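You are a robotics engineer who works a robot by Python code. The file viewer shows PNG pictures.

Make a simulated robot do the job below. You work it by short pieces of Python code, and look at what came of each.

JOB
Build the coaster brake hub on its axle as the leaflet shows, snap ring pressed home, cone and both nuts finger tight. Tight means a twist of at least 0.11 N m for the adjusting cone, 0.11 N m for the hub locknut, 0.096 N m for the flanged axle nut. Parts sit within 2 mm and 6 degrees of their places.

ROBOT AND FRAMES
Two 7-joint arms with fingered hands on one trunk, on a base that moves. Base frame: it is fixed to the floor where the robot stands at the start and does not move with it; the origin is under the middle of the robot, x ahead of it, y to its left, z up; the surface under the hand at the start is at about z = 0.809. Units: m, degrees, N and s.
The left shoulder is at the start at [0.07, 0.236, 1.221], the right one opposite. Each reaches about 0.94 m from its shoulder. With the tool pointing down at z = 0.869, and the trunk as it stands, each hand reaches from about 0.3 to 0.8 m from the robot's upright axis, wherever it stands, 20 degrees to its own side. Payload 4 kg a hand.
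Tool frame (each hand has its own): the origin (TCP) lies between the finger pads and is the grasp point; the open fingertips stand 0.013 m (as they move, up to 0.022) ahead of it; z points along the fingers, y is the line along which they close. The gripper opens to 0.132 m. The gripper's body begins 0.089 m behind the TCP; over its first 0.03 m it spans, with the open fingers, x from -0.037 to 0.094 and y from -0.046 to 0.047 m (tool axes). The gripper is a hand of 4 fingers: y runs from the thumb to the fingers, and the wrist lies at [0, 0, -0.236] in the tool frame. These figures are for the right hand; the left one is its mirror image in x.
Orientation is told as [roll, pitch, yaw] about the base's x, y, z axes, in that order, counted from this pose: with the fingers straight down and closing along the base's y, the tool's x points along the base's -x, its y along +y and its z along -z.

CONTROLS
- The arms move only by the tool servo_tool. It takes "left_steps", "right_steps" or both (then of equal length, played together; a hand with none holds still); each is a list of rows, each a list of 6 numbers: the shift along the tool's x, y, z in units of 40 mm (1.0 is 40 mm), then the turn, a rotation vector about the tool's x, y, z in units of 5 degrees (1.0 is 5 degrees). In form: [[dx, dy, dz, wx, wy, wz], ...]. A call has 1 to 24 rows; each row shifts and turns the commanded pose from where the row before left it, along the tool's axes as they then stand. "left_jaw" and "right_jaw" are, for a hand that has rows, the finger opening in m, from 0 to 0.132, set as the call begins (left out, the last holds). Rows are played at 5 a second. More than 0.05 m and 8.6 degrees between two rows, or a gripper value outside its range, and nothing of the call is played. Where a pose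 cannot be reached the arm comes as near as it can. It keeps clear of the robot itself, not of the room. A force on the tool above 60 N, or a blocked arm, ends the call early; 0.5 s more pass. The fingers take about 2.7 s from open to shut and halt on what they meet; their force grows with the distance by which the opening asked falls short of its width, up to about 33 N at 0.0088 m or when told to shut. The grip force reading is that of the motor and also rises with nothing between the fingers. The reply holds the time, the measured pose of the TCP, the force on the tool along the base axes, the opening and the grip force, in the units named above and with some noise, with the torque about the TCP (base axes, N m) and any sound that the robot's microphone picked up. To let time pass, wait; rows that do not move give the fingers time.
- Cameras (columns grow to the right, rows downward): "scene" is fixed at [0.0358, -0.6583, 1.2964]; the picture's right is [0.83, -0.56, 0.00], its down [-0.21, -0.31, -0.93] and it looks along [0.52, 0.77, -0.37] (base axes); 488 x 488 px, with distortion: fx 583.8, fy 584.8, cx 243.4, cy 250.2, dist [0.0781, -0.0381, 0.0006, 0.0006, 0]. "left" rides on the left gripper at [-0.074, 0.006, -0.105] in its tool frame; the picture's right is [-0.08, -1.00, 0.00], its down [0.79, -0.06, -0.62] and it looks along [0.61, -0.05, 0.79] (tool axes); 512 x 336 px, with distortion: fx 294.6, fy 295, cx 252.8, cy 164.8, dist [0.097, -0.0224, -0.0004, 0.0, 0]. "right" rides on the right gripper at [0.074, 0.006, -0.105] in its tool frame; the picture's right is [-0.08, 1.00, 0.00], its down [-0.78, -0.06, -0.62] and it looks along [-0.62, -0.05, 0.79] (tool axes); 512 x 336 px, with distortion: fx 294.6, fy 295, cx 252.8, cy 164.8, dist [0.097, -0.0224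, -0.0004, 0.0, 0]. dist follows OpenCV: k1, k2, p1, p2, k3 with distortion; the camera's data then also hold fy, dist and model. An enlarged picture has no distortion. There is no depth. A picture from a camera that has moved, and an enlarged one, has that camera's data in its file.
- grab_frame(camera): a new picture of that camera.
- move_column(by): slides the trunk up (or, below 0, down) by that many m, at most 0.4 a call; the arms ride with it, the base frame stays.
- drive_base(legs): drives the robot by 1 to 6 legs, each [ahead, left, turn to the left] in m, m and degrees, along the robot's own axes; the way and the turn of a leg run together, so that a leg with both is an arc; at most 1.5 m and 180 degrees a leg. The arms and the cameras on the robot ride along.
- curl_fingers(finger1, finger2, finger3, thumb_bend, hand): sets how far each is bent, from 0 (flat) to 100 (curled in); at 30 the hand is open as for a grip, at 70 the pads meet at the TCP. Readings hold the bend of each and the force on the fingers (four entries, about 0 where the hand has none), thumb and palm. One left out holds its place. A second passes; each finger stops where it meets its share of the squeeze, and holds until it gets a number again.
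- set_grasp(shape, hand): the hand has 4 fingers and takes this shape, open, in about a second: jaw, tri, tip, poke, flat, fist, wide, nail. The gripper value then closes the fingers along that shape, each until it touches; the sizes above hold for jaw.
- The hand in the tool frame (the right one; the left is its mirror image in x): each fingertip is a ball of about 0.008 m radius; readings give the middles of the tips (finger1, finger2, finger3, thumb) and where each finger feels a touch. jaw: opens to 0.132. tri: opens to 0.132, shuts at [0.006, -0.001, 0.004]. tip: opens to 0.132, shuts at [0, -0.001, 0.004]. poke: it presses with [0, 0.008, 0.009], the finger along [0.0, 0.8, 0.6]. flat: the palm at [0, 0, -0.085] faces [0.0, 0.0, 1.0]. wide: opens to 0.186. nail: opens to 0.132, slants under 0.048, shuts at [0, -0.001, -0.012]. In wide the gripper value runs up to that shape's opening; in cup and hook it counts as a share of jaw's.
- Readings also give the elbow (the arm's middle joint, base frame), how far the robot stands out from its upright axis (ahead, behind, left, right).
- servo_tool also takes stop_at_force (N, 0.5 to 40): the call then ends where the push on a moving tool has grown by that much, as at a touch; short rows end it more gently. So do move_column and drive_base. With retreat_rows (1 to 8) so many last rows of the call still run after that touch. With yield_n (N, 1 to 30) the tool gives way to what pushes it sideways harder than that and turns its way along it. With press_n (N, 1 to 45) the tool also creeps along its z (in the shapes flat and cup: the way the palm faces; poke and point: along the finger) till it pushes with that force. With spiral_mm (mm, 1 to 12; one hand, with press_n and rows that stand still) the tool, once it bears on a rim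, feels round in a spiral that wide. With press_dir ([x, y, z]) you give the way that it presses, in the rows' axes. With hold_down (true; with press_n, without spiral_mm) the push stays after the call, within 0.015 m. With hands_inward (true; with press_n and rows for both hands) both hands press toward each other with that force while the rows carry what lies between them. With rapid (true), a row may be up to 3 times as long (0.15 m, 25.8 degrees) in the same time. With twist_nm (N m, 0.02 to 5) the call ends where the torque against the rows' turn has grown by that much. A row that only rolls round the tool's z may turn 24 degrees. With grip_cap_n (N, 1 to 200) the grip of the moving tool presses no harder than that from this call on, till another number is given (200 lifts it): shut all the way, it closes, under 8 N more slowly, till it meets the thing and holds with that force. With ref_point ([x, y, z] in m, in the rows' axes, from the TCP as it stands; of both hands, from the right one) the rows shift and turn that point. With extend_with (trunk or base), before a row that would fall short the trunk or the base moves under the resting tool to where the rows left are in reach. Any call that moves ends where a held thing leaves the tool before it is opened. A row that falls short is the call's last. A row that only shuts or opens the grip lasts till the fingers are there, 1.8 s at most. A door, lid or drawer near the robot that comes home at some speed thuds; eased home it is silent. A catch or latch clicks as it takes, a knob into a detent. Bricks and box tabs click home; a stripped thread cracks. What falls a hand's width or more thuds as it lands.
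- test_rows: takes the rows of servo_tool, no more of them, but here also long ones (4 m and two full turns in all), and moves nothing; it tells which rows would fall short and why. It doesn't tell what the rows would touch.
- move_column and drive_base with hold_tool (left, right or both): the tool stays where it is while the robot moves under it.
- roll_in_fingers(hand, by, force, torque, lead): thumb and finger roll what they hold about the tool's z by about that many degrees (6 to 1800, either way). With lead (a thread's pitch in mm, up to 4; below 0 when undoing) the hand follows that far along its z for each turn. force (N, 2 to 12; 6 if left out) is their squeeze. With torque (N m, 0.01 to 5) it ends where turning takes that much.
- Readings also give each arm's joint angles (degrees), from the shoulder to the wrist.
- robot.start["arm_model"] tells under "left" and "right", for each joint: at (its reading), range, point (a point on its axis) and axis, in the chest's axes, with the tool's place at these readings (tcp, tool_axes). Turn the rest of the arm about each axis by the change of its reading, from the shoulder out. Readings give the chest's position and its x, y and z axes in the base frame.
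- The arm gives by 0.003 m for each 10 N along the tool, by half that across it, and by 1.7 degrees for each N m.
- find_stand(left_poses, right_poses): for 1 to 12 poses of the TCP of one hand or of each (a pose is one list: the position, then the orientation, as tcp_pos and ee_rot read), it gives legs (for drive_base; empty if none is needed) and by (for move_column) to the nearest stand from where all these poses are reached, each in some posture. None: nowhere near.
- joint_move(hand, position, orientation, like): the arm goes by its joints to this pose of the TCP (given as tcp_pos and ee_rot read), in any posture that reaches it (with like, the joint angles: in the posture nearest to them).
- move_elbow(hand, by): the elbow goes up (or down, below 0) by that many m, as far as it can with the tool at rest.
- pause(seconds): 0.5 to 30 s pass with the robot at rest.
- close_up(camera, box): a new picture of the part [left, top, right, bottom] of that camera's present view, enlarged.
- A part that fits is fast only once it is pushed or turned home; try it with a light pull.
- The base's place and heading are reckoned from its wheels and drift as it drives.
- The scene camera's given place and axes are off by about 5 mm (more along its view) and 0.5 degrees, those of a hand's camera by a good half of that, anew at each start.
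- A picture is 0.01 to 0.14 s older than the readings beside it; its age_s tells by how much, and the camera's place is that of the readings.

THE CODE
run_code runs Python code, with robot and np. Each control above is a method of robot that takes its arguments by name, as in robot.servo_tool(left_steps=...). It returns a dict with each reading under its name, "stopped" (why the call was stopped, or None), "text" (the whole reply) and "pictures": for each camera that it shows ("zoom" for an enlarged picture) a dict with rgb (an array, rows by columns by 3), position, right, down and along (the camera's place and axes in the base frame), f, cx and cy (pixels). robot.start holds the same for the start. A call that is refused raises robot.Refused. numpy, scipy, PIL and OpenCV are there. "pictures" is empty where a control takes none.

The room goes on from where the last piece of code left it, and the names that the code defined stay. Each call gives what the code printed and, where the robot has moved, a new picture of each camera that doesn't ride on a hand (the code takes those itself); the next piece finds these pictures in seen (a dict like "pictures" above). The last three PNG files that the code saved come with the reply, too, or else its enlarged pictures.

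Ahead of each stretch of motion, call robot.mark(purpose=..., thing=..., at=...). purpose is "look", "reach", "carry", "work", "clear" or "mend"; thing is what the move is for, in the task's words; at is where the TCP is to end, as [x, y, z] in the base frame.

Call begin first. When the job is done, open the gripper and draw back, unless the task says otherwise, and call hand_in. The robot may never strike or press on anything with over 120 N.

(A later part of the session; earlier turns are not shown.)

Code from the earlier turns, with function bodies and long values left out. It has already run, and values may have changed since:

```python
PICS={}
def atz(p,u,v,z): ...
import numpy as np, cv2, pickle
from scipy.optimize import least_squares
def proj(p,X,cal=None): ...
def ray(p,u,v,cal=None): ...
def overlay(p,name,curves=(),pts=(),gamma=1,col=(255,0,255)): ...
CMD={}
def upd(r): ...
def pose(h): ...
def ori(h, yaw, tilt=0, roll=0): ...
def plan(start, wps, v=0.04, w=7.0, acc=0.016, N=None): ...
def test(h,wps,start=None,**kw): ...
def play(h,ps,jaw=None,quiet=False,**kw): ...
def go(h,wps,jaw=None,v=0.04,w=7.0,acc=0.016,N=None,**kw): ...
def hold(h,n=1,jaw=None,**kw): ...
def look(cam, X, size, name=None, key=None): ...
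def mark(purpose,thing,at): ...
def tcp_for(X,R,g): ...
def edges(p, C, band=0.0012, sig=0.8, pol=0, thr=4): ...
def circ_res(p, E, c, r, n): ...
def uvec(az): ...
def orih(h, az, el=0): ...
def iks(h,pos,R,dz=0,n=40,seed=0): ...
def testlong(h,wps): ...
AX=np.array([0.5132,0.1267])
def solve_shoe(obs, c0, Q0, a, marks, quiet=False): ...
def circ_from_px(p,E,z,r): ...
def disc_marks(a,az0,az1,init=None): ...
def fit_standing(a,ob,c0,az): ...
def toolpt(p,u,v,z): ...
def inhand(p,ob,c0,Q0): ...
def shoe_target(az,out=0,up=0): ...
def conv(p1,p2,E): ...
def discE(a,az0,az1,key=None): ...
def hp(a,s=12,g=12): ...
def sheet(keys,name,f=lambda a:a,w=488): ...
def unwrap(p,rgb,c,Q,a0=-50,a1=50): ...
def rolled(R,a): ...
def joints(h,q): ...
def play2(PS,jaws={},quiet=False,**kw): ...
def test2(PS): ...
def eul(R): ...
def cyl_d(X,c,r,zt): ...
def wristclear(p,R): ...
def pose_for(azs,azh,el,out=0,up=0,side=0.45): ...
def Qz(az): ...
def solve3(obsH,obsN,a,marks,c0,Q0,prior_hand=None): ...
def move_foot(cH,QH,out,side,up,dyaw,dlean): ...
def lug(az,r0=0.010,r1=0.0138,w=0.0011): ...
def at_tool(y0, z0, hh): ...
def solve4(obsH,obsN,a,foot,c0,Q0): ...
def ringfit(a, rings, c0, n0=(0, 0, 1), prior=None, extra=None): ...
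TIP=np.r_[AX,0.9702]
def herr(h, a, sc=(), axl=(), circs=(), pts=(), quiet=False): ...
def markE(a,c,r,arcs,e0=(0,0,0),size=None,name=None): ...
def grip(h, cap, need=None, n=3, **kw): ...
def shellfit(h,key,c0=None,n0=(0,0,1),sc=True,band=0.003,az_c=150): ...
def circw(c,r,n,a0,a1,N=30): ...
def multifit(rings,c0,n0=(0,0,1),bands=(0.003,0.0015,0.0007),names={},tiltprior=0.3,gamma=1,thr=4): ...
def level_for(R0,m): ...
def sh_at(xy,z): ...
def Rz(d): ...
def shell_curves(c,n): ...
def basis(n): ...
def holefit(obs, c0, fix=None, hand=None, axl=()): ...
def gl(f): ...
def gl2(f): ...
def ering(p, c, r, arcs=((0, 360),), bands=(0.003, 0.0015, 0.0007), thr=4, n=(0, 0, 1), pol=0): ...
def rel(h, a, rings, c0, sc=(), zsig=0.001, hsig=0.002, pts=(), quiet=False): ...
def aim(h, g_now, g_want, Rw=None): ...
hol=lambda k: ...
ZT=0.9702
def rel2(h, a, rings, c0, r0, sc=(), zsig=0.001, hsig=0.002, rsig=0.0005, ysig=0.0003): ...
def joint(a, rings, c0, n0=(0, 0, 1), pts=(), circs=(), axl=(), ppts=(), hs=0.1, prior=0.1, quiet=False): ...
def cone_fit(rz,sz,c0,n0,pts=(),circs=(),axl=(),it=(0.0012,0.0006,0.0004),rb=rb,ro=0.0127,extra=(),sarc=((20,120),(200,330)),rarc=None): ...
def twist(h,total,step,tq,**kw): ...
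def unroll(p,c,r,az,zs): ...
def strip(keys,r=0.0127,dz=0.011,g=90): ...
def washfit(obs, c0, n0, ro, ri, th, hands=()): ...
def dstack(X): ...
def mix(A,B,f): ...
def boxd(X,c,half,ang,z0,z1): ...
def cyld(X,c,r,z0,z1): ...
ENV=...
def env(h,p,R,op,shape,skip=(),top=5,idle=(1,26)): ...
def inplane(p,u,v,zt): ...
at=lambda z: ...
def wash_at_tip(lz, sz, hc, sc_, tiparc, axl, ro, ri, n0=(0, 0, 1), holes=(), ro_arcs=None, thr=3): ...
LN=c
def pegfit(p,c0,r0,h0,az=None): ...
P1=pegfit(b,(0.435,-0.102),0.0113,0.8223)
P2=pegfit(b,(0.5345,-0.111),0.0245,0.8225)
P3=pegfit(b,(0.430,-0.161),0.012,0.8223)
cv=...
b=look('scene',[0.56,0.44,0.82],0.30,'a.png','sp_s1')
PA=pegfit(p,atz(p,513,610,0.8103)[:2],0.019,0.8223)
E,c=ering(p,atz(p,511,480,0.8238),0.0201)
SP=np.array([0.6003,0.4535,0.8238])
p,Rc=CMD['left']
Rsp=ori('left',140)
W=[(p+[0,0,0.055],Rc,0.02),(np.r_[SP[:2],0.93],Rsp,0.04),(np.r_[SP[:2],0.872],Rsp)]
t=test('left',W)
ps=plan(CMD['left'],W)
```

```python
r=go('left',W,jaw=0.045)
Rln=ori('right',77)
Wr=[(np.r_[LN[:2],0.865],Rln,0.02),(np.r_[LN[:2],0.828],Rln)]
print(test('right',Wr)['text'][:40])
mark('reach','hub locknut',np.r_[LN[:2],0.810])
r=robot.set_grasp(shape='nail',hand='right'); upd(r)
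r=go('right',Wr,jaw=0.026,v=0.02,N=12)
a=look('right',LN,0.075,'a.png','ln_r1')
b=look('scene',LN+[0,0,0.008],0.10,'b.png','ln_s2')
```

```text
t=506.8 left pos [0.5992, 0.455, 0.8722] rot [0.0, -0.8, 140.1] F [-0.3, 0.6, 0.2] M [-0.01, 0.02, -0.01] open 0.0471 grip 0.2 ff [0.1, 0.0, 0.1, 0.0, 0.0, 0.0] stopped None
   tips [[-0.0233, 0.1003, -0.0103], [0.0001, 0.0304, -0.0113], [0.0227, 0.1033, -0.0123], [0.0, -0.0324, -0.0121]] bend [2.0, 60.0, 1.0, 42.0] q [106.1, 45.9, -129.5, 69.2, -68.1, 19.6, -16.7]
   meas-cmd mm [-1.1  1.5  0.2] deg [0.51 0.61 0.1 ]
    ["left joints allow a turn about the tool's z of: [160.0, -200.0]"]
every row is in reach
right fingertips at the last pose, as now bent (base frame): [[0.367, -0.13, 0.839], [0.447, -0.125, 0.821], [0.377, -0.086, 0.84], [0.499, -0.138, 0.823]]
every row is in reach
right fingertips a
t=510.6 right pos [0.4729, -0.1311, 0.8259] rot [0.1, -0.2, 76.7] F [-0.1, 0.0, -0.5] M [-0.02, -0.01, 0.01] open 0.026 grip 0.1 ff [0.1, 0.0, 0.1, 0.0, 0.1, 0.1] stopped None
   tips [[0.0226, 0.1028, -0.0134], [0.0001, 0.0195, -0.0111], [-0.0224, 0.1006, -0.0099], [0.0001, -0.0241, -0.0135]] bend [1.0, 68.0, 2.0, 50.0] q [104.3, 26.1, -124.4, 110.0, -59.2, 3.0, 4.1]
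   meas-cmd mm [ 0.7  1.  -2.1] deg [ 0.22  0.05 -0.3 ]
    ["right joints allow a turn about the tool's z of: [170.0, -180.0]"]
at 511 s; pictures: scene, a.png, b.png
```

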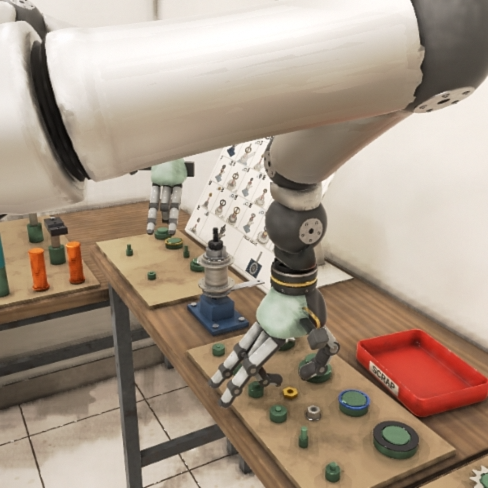

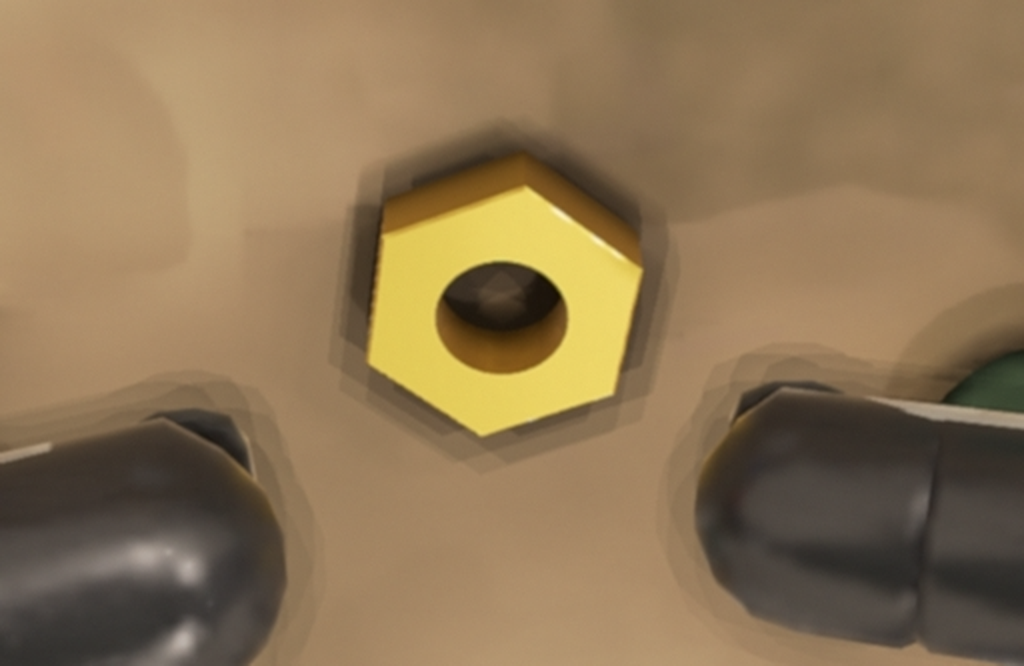

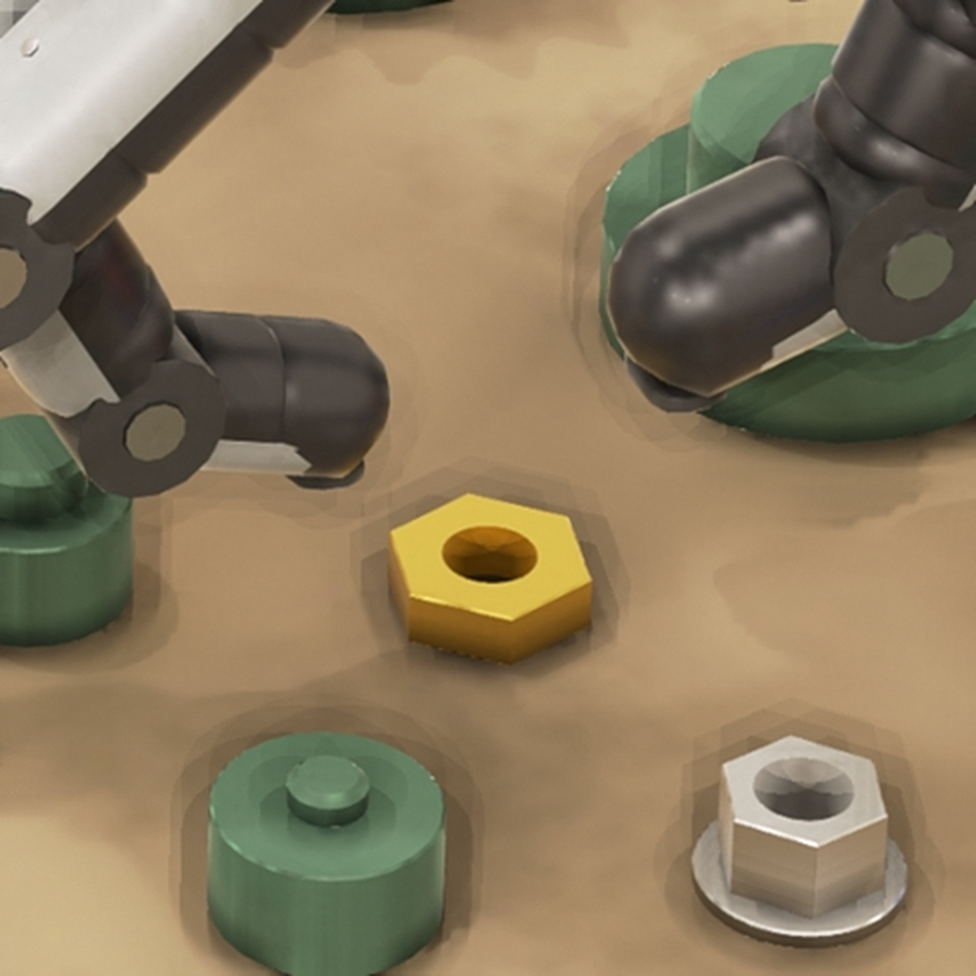

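```python
a=PICS['ln_r1']; b=PICS['ln_s2']; a['dp']=np.zeros(6)
Ea,_=ering(a,atz(a,501,317,LN[2]),0.00487,bands=(0.001,0.0005))
Eb,_=ering(b,atz(b,489,554,LN[2]),0.00487,bands=(0.001,0.0005))
c,e,g,r_=rel2('right',a,[(a,Ea,1,0),(b,Eb,1,0)],LN,0.00487,sc=[(b,(0.0001,0.0203,-0.0108),312,400),(b,(0.0001,-0.0235,-0.0135),701,300)])
cor=np.array([atz(a,*u,c[2]) for u in ((526,186),(642,269),(614,394),(483,437),(367,362),(383,236))])
print(cor.mean(0),np.linalg.norm(cor-cor.mean(0),axis=1)*1000)
q,Rt=a['tcp']
print('tips in picture',[inplane(a,*u,z)*1000 for u,z in (((287,570),-0.0135),((696,510),-0.011))])
```

```text
part [ 0.4726 -0.1315  0.8154] r 4.89 hand err [-0.4  0.7  1.7] in tool [ 1.  -0.4 12.1] chi 8.0
[ 0.4725 -0.1316  0.8154] [11.0246 10.9588 10.973  11.1015 10.9752 10.9803]
tips in picture [array([ -0.6145, -14.2528, -13.5   ]), array([  0.317 ,  12.1524, -11.    ])]
at 511 s; pictures: none, as the robot has not moved
```

```python
p,Rc=CMD['right']; Rt=pose('right')[1]
d=Rt@np.array([0.0010,0.0006,0]); d[2]=0
ps=[(p+d*min(1,(i+1)/2)+[0,0,-z],Rc) for i,z in enumerate((0.003,0.007,0.011,0.014,0.016,0.0175,0.019,0.020,0.021))]
r=play('right',ps,stop_at_force=2.5)
a=look('right',LN,0.075,'a.png','ln_r2')
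b=look('scene',LN+[0,0,0.004],0.12,'b.png','ln_s3')
```

```text
t=512.8 right pos [0.4717, -0.1326, 0.8053] rot [0.1, -0.2, 76.7] F [-0.8, 0.8, 0.5] M [-0.02, 0.02, 0.02] open 0.026 grip 0.1 ff [0.0, 0.0, 0.0, 0.0, 0.0, 0.0] stopped None
   tips [[0.0232, 0.1016, -0.0103], [0.0002, 0.0218, -0.011], [-0.0224, 0.1006, -0.0099], [-0.001, -0.0234, -0.0128]] bend [1.0, 68.0, 2.0, 50.0] q [101.8, 25.7, -125.3, 108.6, -57.9, 1.0, 3.2]
   meas-cmd mm [ 0.4  0.4 -1.7] deg [ 0.22  0.05 -0.3 ]
    ["right joints allow a turn about the tool's z of: [170.0, -180.0]"]
at 513 s; pictures: scene, a.png, b.png
```

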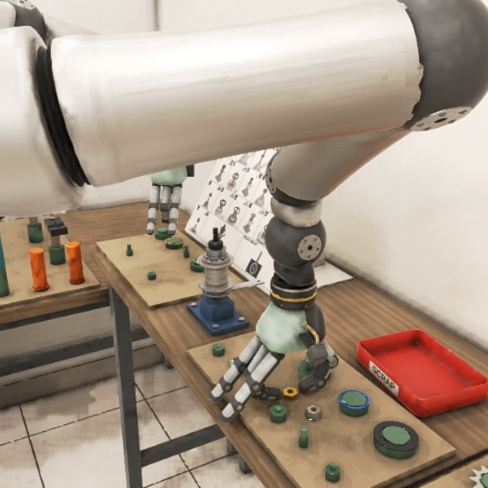

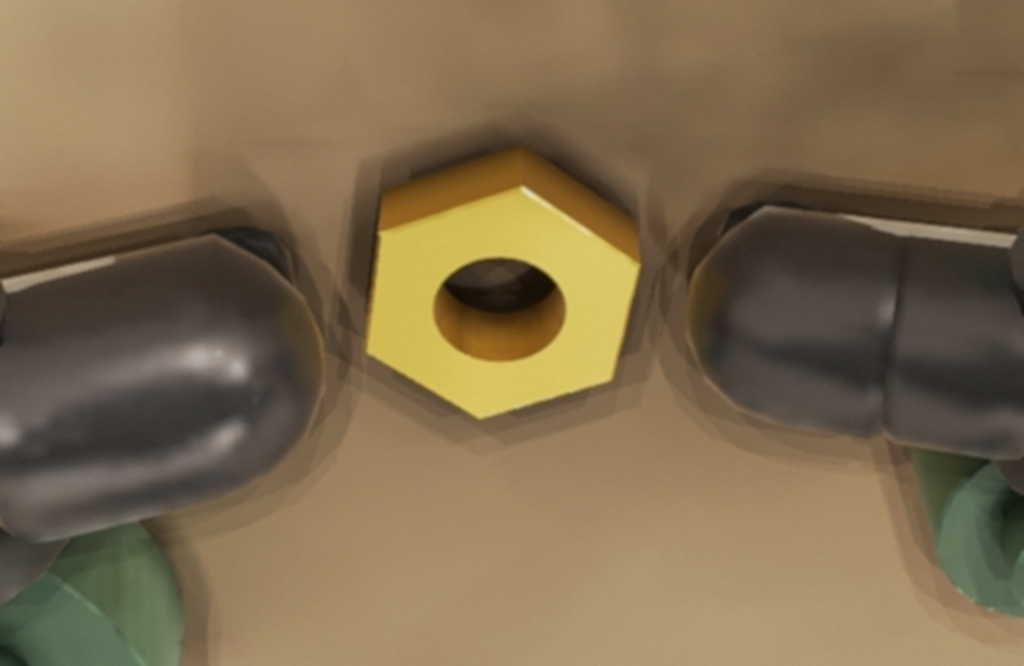

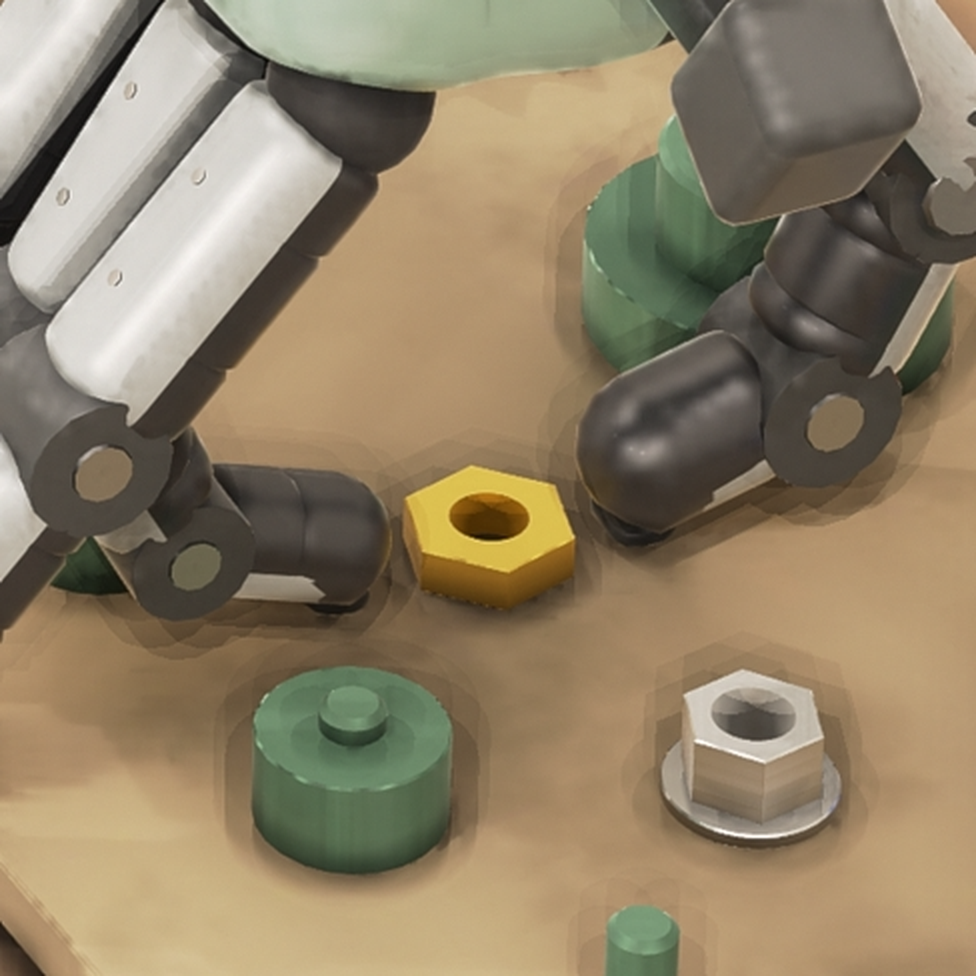

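```python
a=PICS['ln_r2']; b=PICS['ln_s3']; a['dp']=np.zeros(6)
LN=np.array([0.4725,-0.1316,0.8155])
Ea,_=ering(a,atz(a,499,309,LN[2]),0.00487,bands=(0.001,0.0005))
Eb,_=ering(b,atz(b,489,517,LN[2]),0.00487,bands=(0.001,0.0005))
c,e,g,r_=rel2('right',a,[(a,Ea,1,0),(b,Eb,1,0)],LN,0.00487,sc=[(b,(0.0001,0.0203,-0.0108),325,538),(b,(0.0001,-0.0235,-0.0132),653,453)],zsig=0.0004)
```

```text
part [ 0.4726 -0.1316  0.8155] r 4.83 hand err [0.  2.1 0.6] in tool [ 0.8 -1.  -9.6] chi 6.4
at 513 s; pictures: none, as the robot has not moved
```

```python
r=hold('right',3,press_n=3)
ok=grip('right',5,press_n=3); print(ok)
a=look('right',LN,0.075,'a.png','ln_r3')
b=look('scene',LN+[0,0,0.004],0.08,'b.png','ln_s4')
```

```text
t=513.9 right pos [0.4712, -0.1305, 0.8053] rot [0.1, -0.3, 76.7] F [0.0, -0.5, 4.2] M [-0.01, -0.02, 0.04] open 0.0261 grip 0.1 ff [0.0, 1.8, 0.0, 0.0, 2.7, 0.0] stopped None
   tips [[0.0232, 0.1016, -0.0103], [0.0002, 0.0218, -0.011], [-0.0224, 0.1006, -0.0099], [0.0001, -0.0215, -0.0131]] bend [1.0, 68.0, 2.0, 51.0] q [101.7, 25.6, -125.2, 108.4, -57.9, 1.0, 3.1]
   meas-cmd mm [0. 0. 0.] deg [0. 0. 0.]
    ["right joints allow a turn about the tool's z of: [170.0, -180.0]"]
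t=515.0 right pos [0.4714, -0.1321, 0.8048] rot [0.1, -0.2, 76.7] F [-0.2, -0.2, 1.2] M [0.02, 0.0, 0.01] open 0.0168 grip 5.0 ff [0.1, 1.9, 0.1, 0.1, 2.3, 0.0] stopped None
   tips [[0.0235, 0.0948, -0.0064], [-0.0005, 0.0142, -0.0118], [-0.0221, 0.0981, -0.0087], [0.0007, -0.019, -0.0127]] bend [8.0, 72.0, 6.0, 53.0] q [101.7, 25.7, -125.2, 108.7, -57.9, 0.9, 3.2]
   meas-cmd mm [0. 0. 0.] deg [0. 0. 0.]
    ["right joints allow a turn about the tool's z of: [170.0, -180.0]"]
t=516.1 right pos [0.471, -0.1317, 0.8052] rot [0.6, -0.3, 76.7] F [-2.1, 0.1, 6.2] M [0.08, 0.25, 0.09] open 0.0155 grip 5.1 ff [0.8, 3.5, 3.4, 0.0, 4.3, 0.1] stopped None
   tips [[0.0232, 0.0884, -0.0013], [0.0001, 0.0139, -0.0119], [-0.0232, 0.0904, -0.0024], [-0.0001, -0.0178, -0.0137]] bend [15.0, 72.0, 12.0, 54.0] q [101.6, 25.6, -125.2, 108.4, -57.9, 1.3, 2.9]
   meas-cmd mm [0. 0. 0.] deg [0. 0. 0.]
    ["right joints allow a turn about the tool's z of: [170.0, -180.0]"]
touch [[0.0235, 0.0872, 0.0059], [0.0005, 0.0081, -0.0077], [-0.0234, 0.0818, -0.002], [-0.0009, -0.0108, -0.0088]]
True
at 516 s; pictures: scene, a.png, b.png
```

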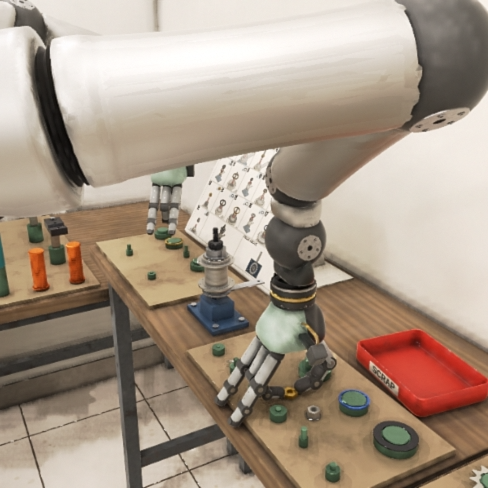

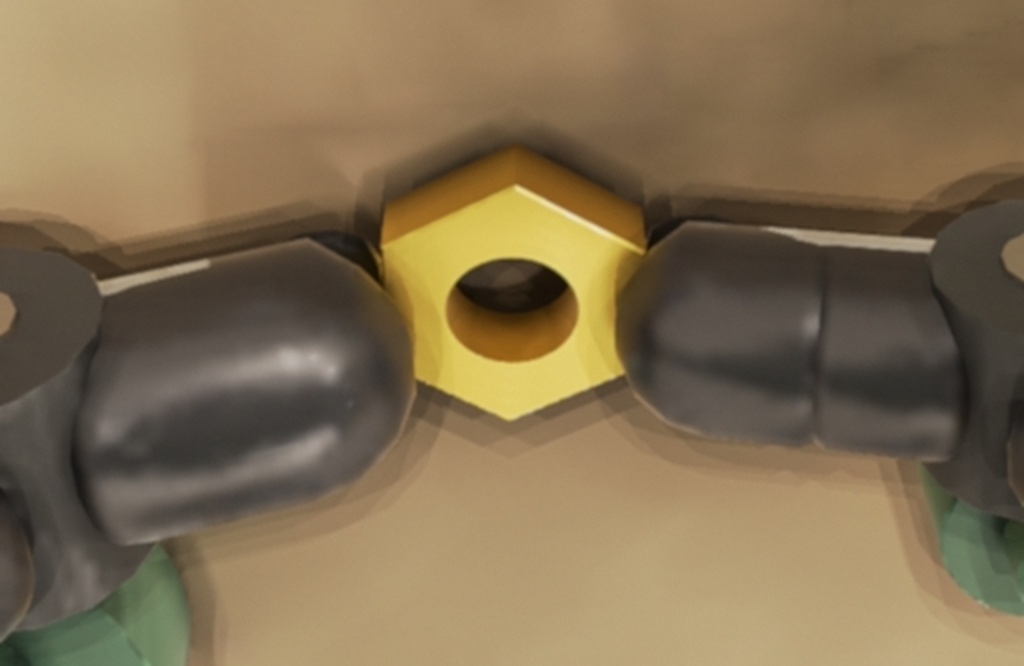

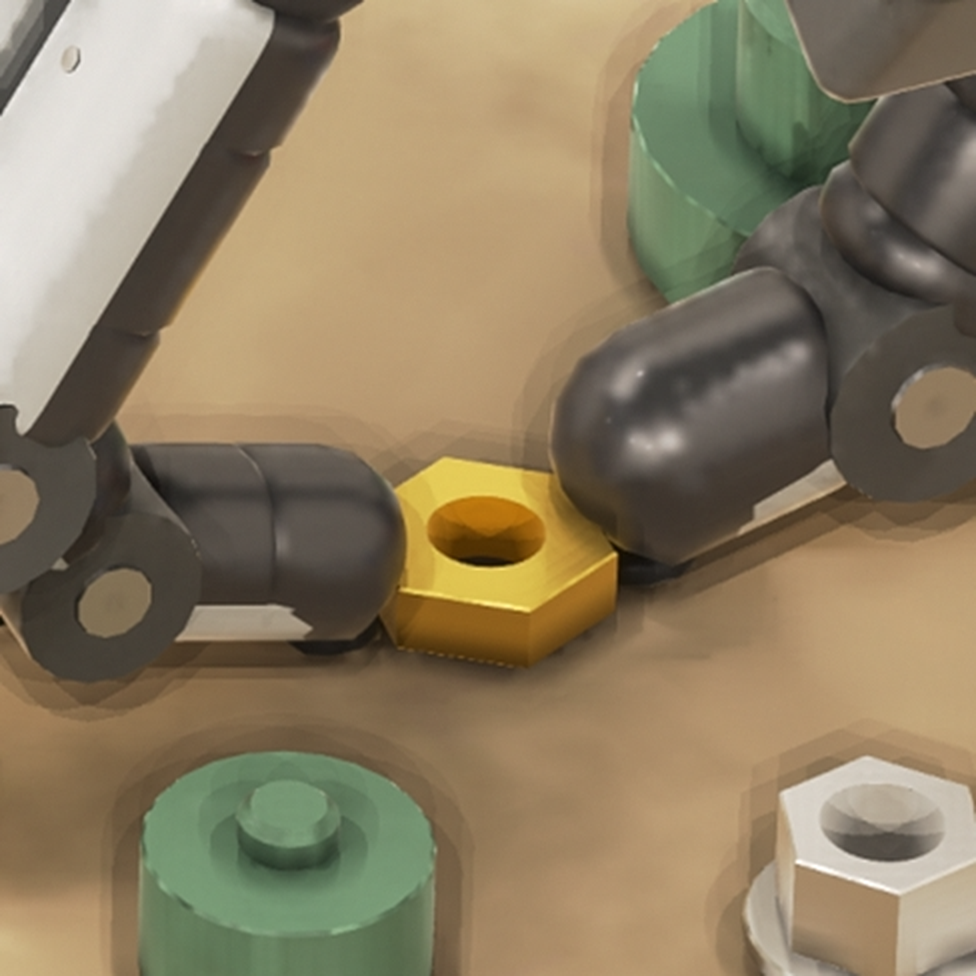

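```python
mark('carry','hub locknut',np.r_[AX,0.948])
p,Rc=CMD['right']
r=play('right',[(p+[0,0,z],Rln) for z in (0.003,0.009,0.017,0.025,0.033,0.040)])
a=look('right',pose('right')[0]+[0,0,0.008],0.06,'a.png','ln_r4')
b=look('scene',pose('right')[0]+[0,0,0.008],0.08,'b.png','ln_s5')
```

```text
t=517.8 right pos [0.4722, -0.1315, 0.8443] rot [-0.3, 0.1, 76.9] F [-0.3, -0.2, -0.1] M [-0.02, 0.0, -0.03] open 0.0131 grip 5.2 ff [0.1, 3.7, 0.1, 0.0, 3.6, 0.0] stopped None
   tips [[0.0227, 0.0869, -0.0004], [-0.0002, 0.0126, -0.0107], [-0.0229, 0.0904, -0.0025], [-0.0001, -0.0178, -0.0137]] bend [16.0, 72.0, 13.0, 54.0] q [105.8, 26.7, -122.8, 111.5, -61.4, 3.7, 4.9]
   meas-cmd mm [ 1.2  0.2 -0.9] deg [-0.17 -0.27 -0.1 ]
    ["right joints allow a turn about the tool's z of: [170.0, -180.0]"]
at 518 s; pictures: scene, a.png, b.png
```

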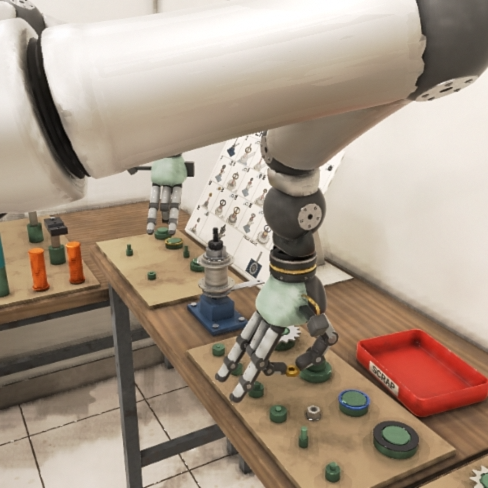

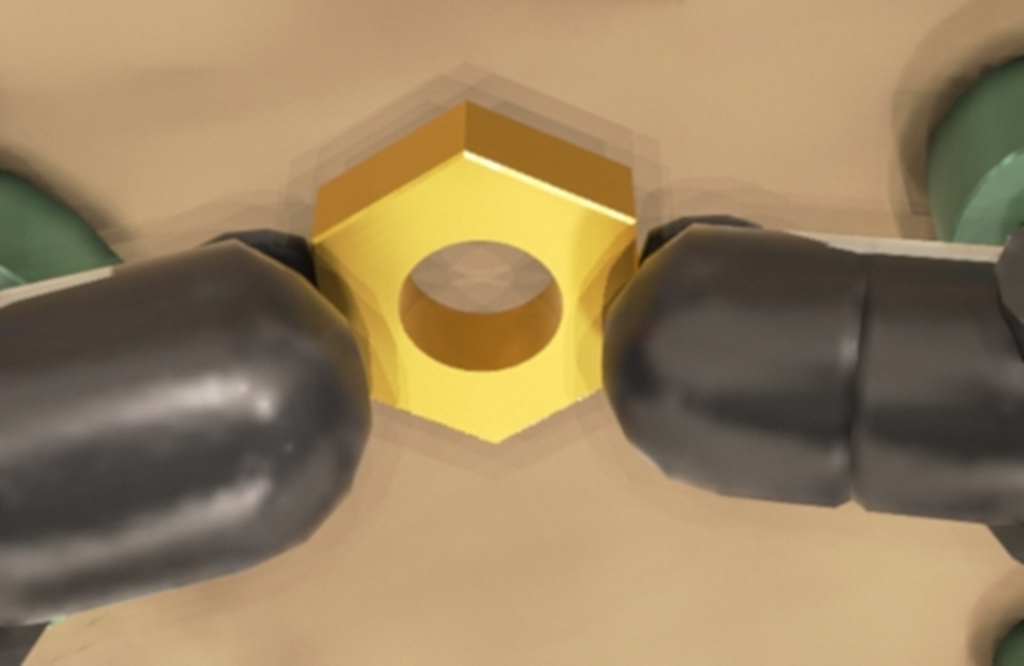

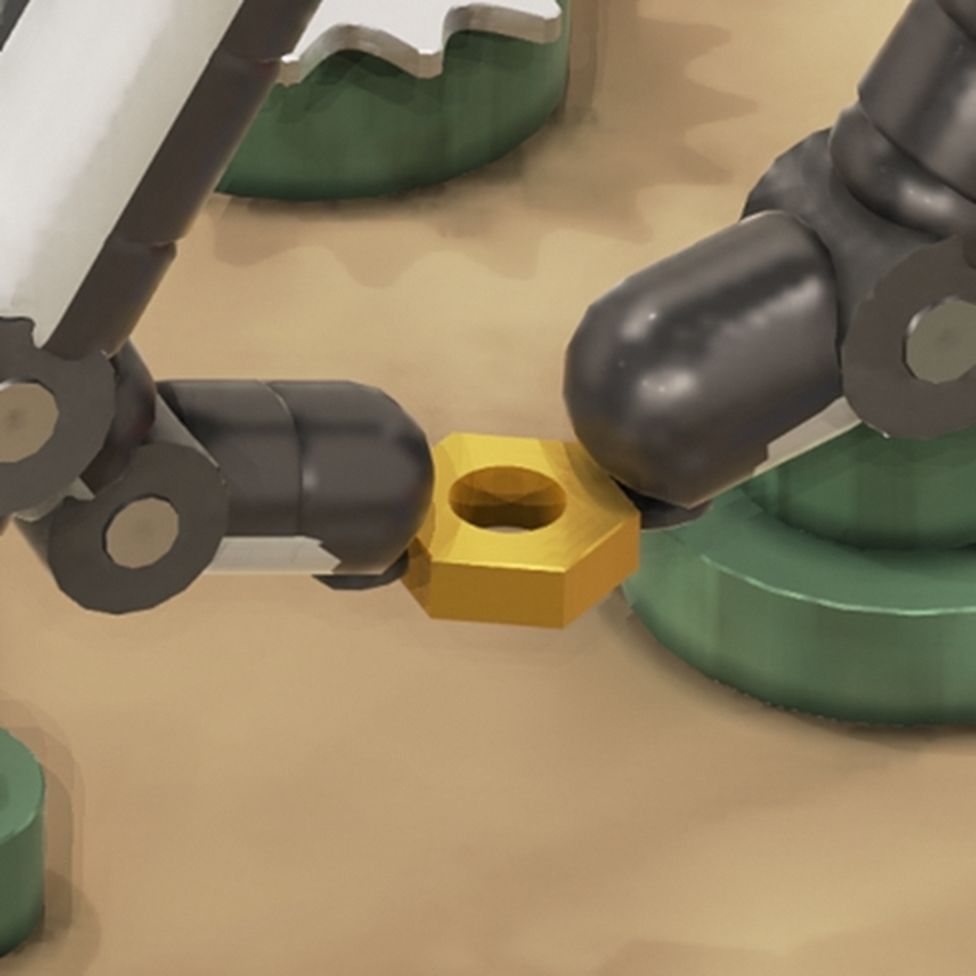

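```python
from scipy.spatial.transform import Rotation as Rot_
def hexfit(a,obs,c0,az0,Rh,H,rings=(),known=(),axl=(),circs=(),hs=0.1):
    # obs=(pic,corner index,0 top/1 bottom,u,v); rings=(pic,pixels,r,depth)
    hp=[p for p in [a]+[o[0] for o in obs] if p['cam']==a['cam']]
    def un(x): return np.array(c0)+x[:3]/1000, Rot_.from_rotvec(np.radians([x[3],x[4],0])).as_matrix(), az0+x[5]
    def f(x):
        for p in hp: p['dp']=np.r_[0,0,0,x[6:9]/1000]
        c,Rn,az=un(x); r=[]
        for p,k,b_,u,v in obs:
            t=np.radians(az+60*k); X=c+Rn@np.array([(Rh+x[9]/1000)*np.cos(t),(Rh+x[9]/1000)*np.sin(t),-(H+x[10]/1000)*b_])
            r.append((proj(p,X)-[u,v])*np.linalg.norm(X-p['position'])/(p['f']*p['scale'])*1000)
        for p,E,rr,d in rings: r.append(circ_res(p,np.array(E,float),c-Rn[:,2]*d,rr,Rn[:,2])*1000*np.sqrt(min(1,6/len(E))))
        for E,cc,rr in circs: r.append(circ_res(a,np.array(E,float),cc,rr,(0,0,1))*1000*np.sqrt(min(1,6/len(E))))
        for X,u,v in known: r.append((proj(a,X)-[u,v])*np.linalg.norm(X-a['position'])/(a['f']*a['scale'])*1000*0.6)
        for u,v in axl:
            o,d=ray(a,u,v); m=np.array([-d[1],d[0]])/np.linalg.norm(d[:2]); r.append([1000*m@(AX-o[:2])])
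        r+=[x[6:9]*hs,x[9:]*1.0]; return np.concatenate(r)
    s=least_squares(f,np.zeros(11),loss='soft_l1',f_scale=0.2); f(s.x); c,Rn,az=un(s.x); e=s.x[6:9]/1000; q,Rt=a['tcp']; n=Rn[:,2]
    g=Rt.T@(c-q-e); m=Rt.T@n
    print('c',c.round(4),'c-TIP',((c-TIP)*1000).round(1),'n',n.round(3),'tilt %.1f az %.1f'%(np.degrees(np.arccos(n[2])),az),'hand',s.x[6:9].round(1),'in tool',(g*1000).round(1),m.round(3),'R,H',s.x[9:].round(2),'max',np.abs(s.fun).max().round(2))
    return c,n,g,m,e
a=PICS['ln_r4']; b=PICS['ln_s5']
obs=[(a,0,0,464,151),(a,-1,0,635,222),(a,3,0,497,443),(a,1,0,313,243),(a,0,1,467,100),(a,-1,1,631,169),(a,1,1,318,189),
     (b,0,0,564,572),(b,-1,0,436,565),(b,1,0,639,511),(b,3,0,452,433),(b,0,1,563,629),(b,-1,1,432,617),(b,1,1,638,567)]
c,n,gL,mL,e=hexfit(a,obs,pose('right')[0]+[0,0,0.008],257,0.01097,0.0055)
```

```text
c [ 0.4732 -0.1327  0.8515] c-TIP [ -40.  -259.4 -118.7] n [-0.018 -0.003  1.   ] tilt 1.1 az 257.0 hand [-0.2  0.5  0.1] in tool [ 1.4 -1.6 -7.1] [ 0.008  0.012 -1.   ] R,H [-0.17 -0.04] max 0.28
at 518 s; pictures: none, as the robot has not moved
```

```python
X=np.r_[AX,ZT+0.0055+0.004]
pt=tcp_for(X,Rln,gL)
p,Rc=CMD['right']
W=[(np.r_[p[0]+0.005,p[1]+0.03,0.94],Rln,0.05),(np.r_[pt[0]-0.005,pt[1]-0.05,0.988],Rln,0.03),(pt+[0,0,0.012],Rln,0.008),(pt,Rln)]
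print(test('right',W)['text'][:40])
r=go('right',W,v=0.03,acc=0.010)
a=look('right',TIP+[0,0,0.004],0.06,'a.png','ln_r5')
b=look('scene',TIP+[0,0,0.002],0.07,'b.png','ln_s6')
```

```text
every row is in reach
right fingertips at the last pose, as now bent (base frame): [[0.42, 0.126, 0.971], [0.498, 0.132, 0.982], [0.427, 0.171, 0.972], [0.528, 0.125, 0.984]]
every row is in reach
right fingertips a
t=521.3 right pos [0.5114, 0.1292, 0.9701] rot [-0.3, 0.1, 76.9] F [0.2, 0.3, -0.6] M [0.0, -0.01, 0.0] open 0.0133 grip 4.7 ff [0.0, 3.6, 0.0, 0.0, 3.4, 0.1] stopped None
   tips [[0.0227, 0.0869, -0.0004], [-0.0002, 0.0126, -0.0107], [-0.0229, 0.0904, -0.0025], [-0.0001, -0.0178, -0.0137]] bend [16.0, 72.0, 13.0, 54.0] q [113.2, -12.8, -111.0, 73.1, -71.2, 28.7, 9.6]
   meas-cmd mm [-0.5  0.8 -2.5] deg [-0.17 -0.27 -0.1 ]
    ["right joints allow a turn about the tool's z of: [170.0, -110.0]"]
at 521 s; pictures: scene, a.png, b.png
```

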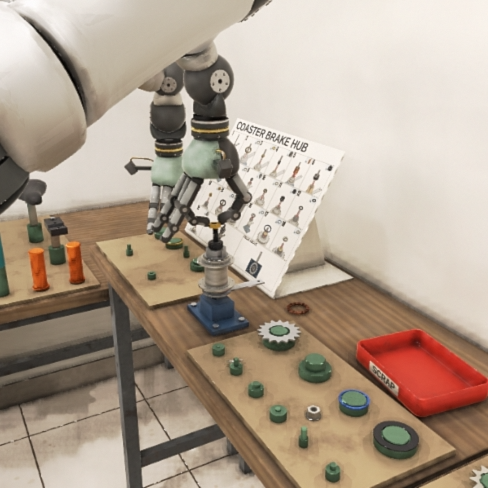

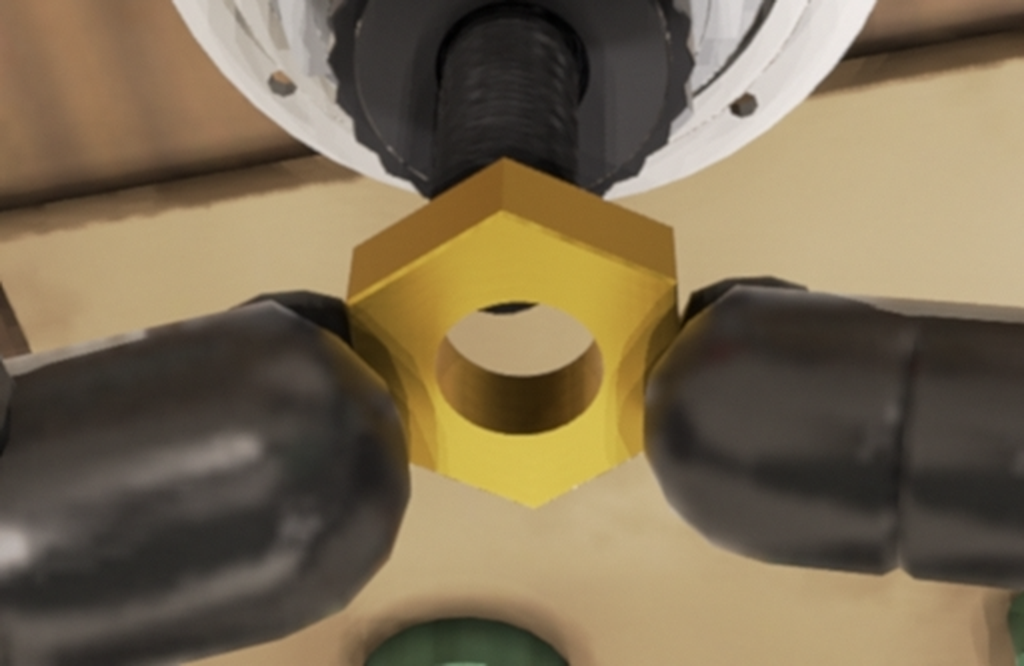

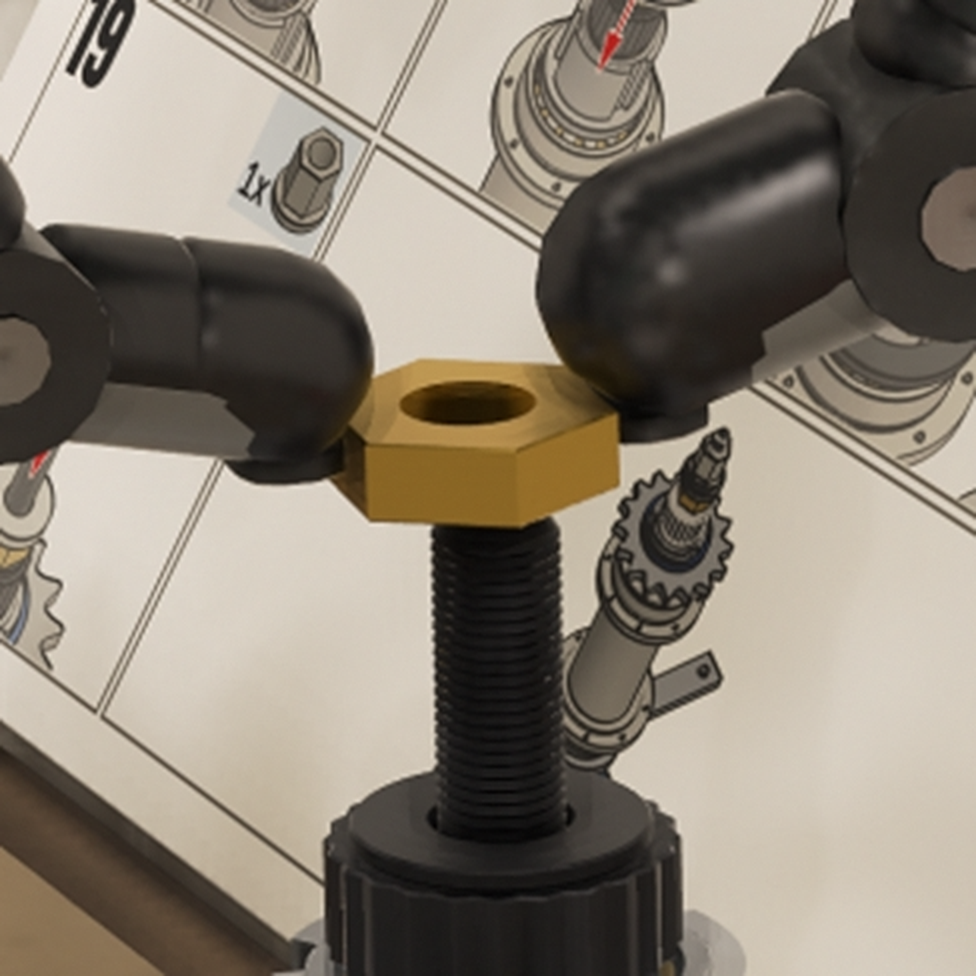

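```python
a=PICS['ln_r5']; b=PICS['ln_s6']; a['dp']=np.zeros(6)
for k in range(12):
    try:
        X=hol(k); u=proj(a,X)
        if 0<u[0]<1024 and 0<u[1]<666: print(k,X.round(4),u.round(0))
    except Exception as ex: pass
obs=[(a,0,0,502,210),(a,-1,0,675,280),(a,3,0,534,508),(a,1,0,348,303),(a,0,1,503,157),(a,-1,1,672,229),(a,1,1,354,248),
     (b,0,0,516,449),(b,-1,0,366,444),(b,1,0,619,412),(b,3,0,417,359),(b,0,1,519,528),(b,-1,1,368,520),(b,1,1,620,489)]
tiparc=[(480,311),(505,314),(530,309)]
c,n,gL,mL,e=hexfit(a,obs,TIP+[0,0,0.006],257,0.0108,0.0055,axl=[(509,70),(507,150)],circs=[(tiparc,TIP,0.0035)])
overlay(a,'o1.png',[circw(c,0.00487,n,0,360,36),circw(TIP,0.0035,(0,0,1),0,360,24),circw(np.r_[AX,0.9463],0.01075,(0,0,1),0,360,60),circw(np.r_[AX,0.9449],0.01285,(0,0,1),0,360,60)],pts=[hol(k) for k in range(9)],gamma=0.7)
overlay(b,'o2.png',[circw(c,0.00487,n,0,360,36),circw(TIP,0.0035,(0,0,1),0,360,24),circw(np.r_[AX,0.9463],0.01075,(0,0,1),0,360,60)],gamma=0.7)
```

```text
0 [0.5384 0.1392 0.9135] [297. 102.]
1 [0.522  0.1538 0.9135] [526. 190.]
2 [0.5002 0.1525 0.9135] [758. 116.]
8 [0.5384 0.1392 0.9135] [297. 102.]
9 [0.522  0.1538 0.9135] [526. 190.]
10 [0.5002 0.1525 0.9135] [758. 116.]
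c [0.5126 0.1291 0.9775] c-TIP [-0.6  2.4  7.3] n [0.003 0.004 1.   ] tilt 0.3 az 257.2 hand [-0.5  0.9  1.5] in tool [ 0.6 -1.9 -5.9] [-0.002 -0.007 -1.   ] R,H [0.13 0.16] max 0.22
at 521 s; pictures: o1.png, o2.png
```

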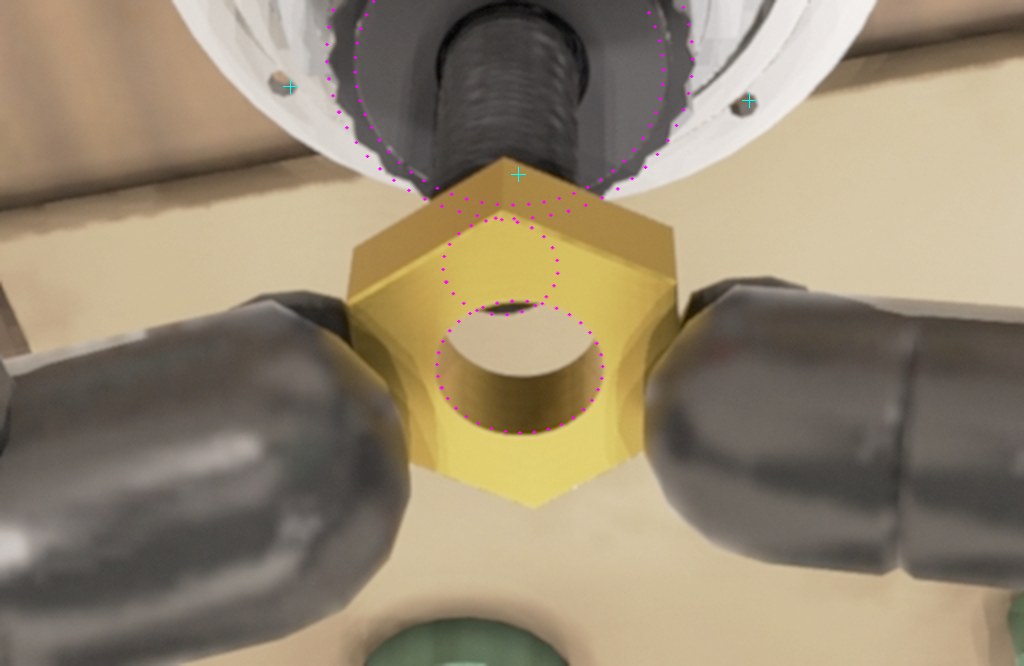

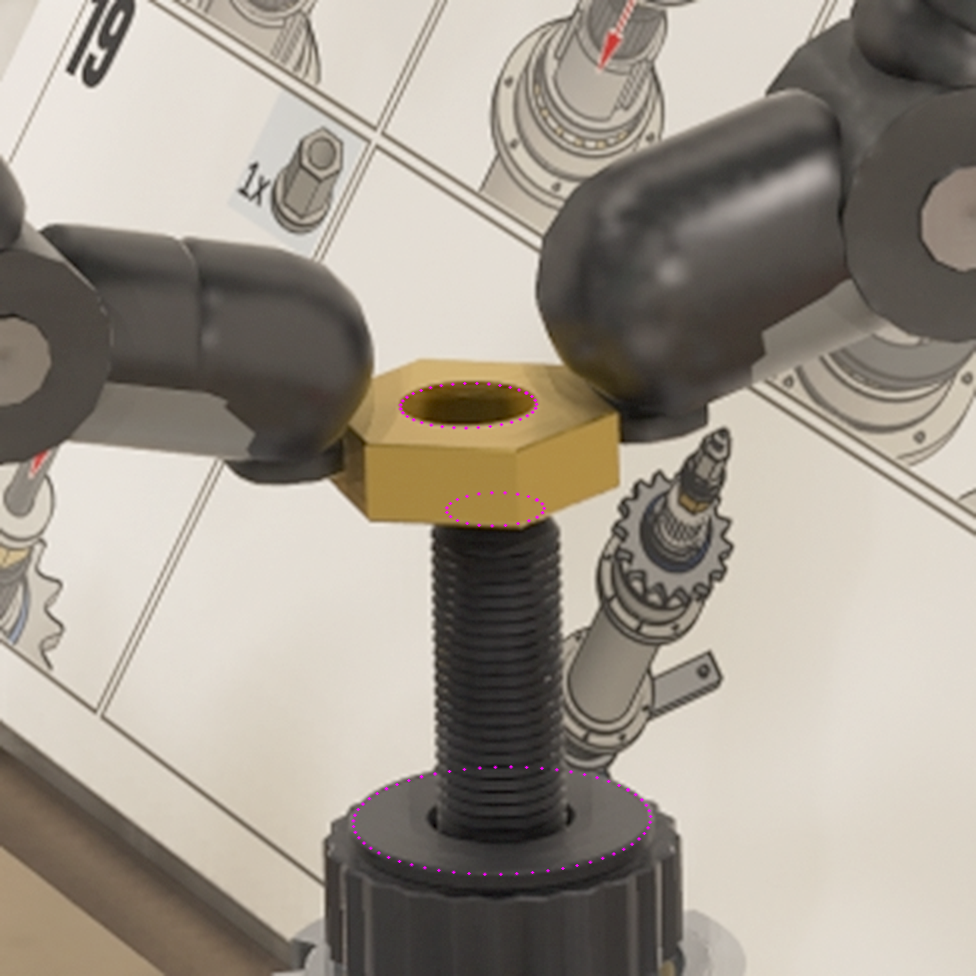

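```python
p,Rc=CMD['right']; d=np.array([0.0006,-0.0024,-0.0004])
r=play('right',[(p+d*0.6,Rc),(p+d,Rc)])
a=look('right',TIP+[0,0,0.004],0.06,'a.png','ln_r6')
b=look('scene',TIP+[0,0,0.002],0.07,'b.png','ln_s7')
```

```text
t=522.8 right pos [0.5106, 0.1275, 0.9704] rot [-0.3, 0.1, 76.9] F [-0.1, 0.7, -0.6] M [-0.01, -0.02, 0.02] open 0.0133 grip 5.0 ff [0.1, 3.5, 0.1, 0.0, 3.5, 0.1] stopped None
   tips [[0.0227, 0.0869, -0.0004], [-0.0002, 0.0126, -0.0107], [-0.0229, 0.0904, -0.0025], [-0.0001, -0.0178, -0.0137]] bend [16.0, 72.0, 13.0, 54.0] q [113.3, -12.1, -110.8, 74.1, -71.2, 28.3, 9.9]
   meas-cmd mm [-1.9  1.5 -1.8] deg [-0.17 -0.27 -0.1 ]
    ["right joints allow a turn about the tool's z of: [170.0, -120.0]"]
at 523 s; pictures: scene, a.png, b.png
```

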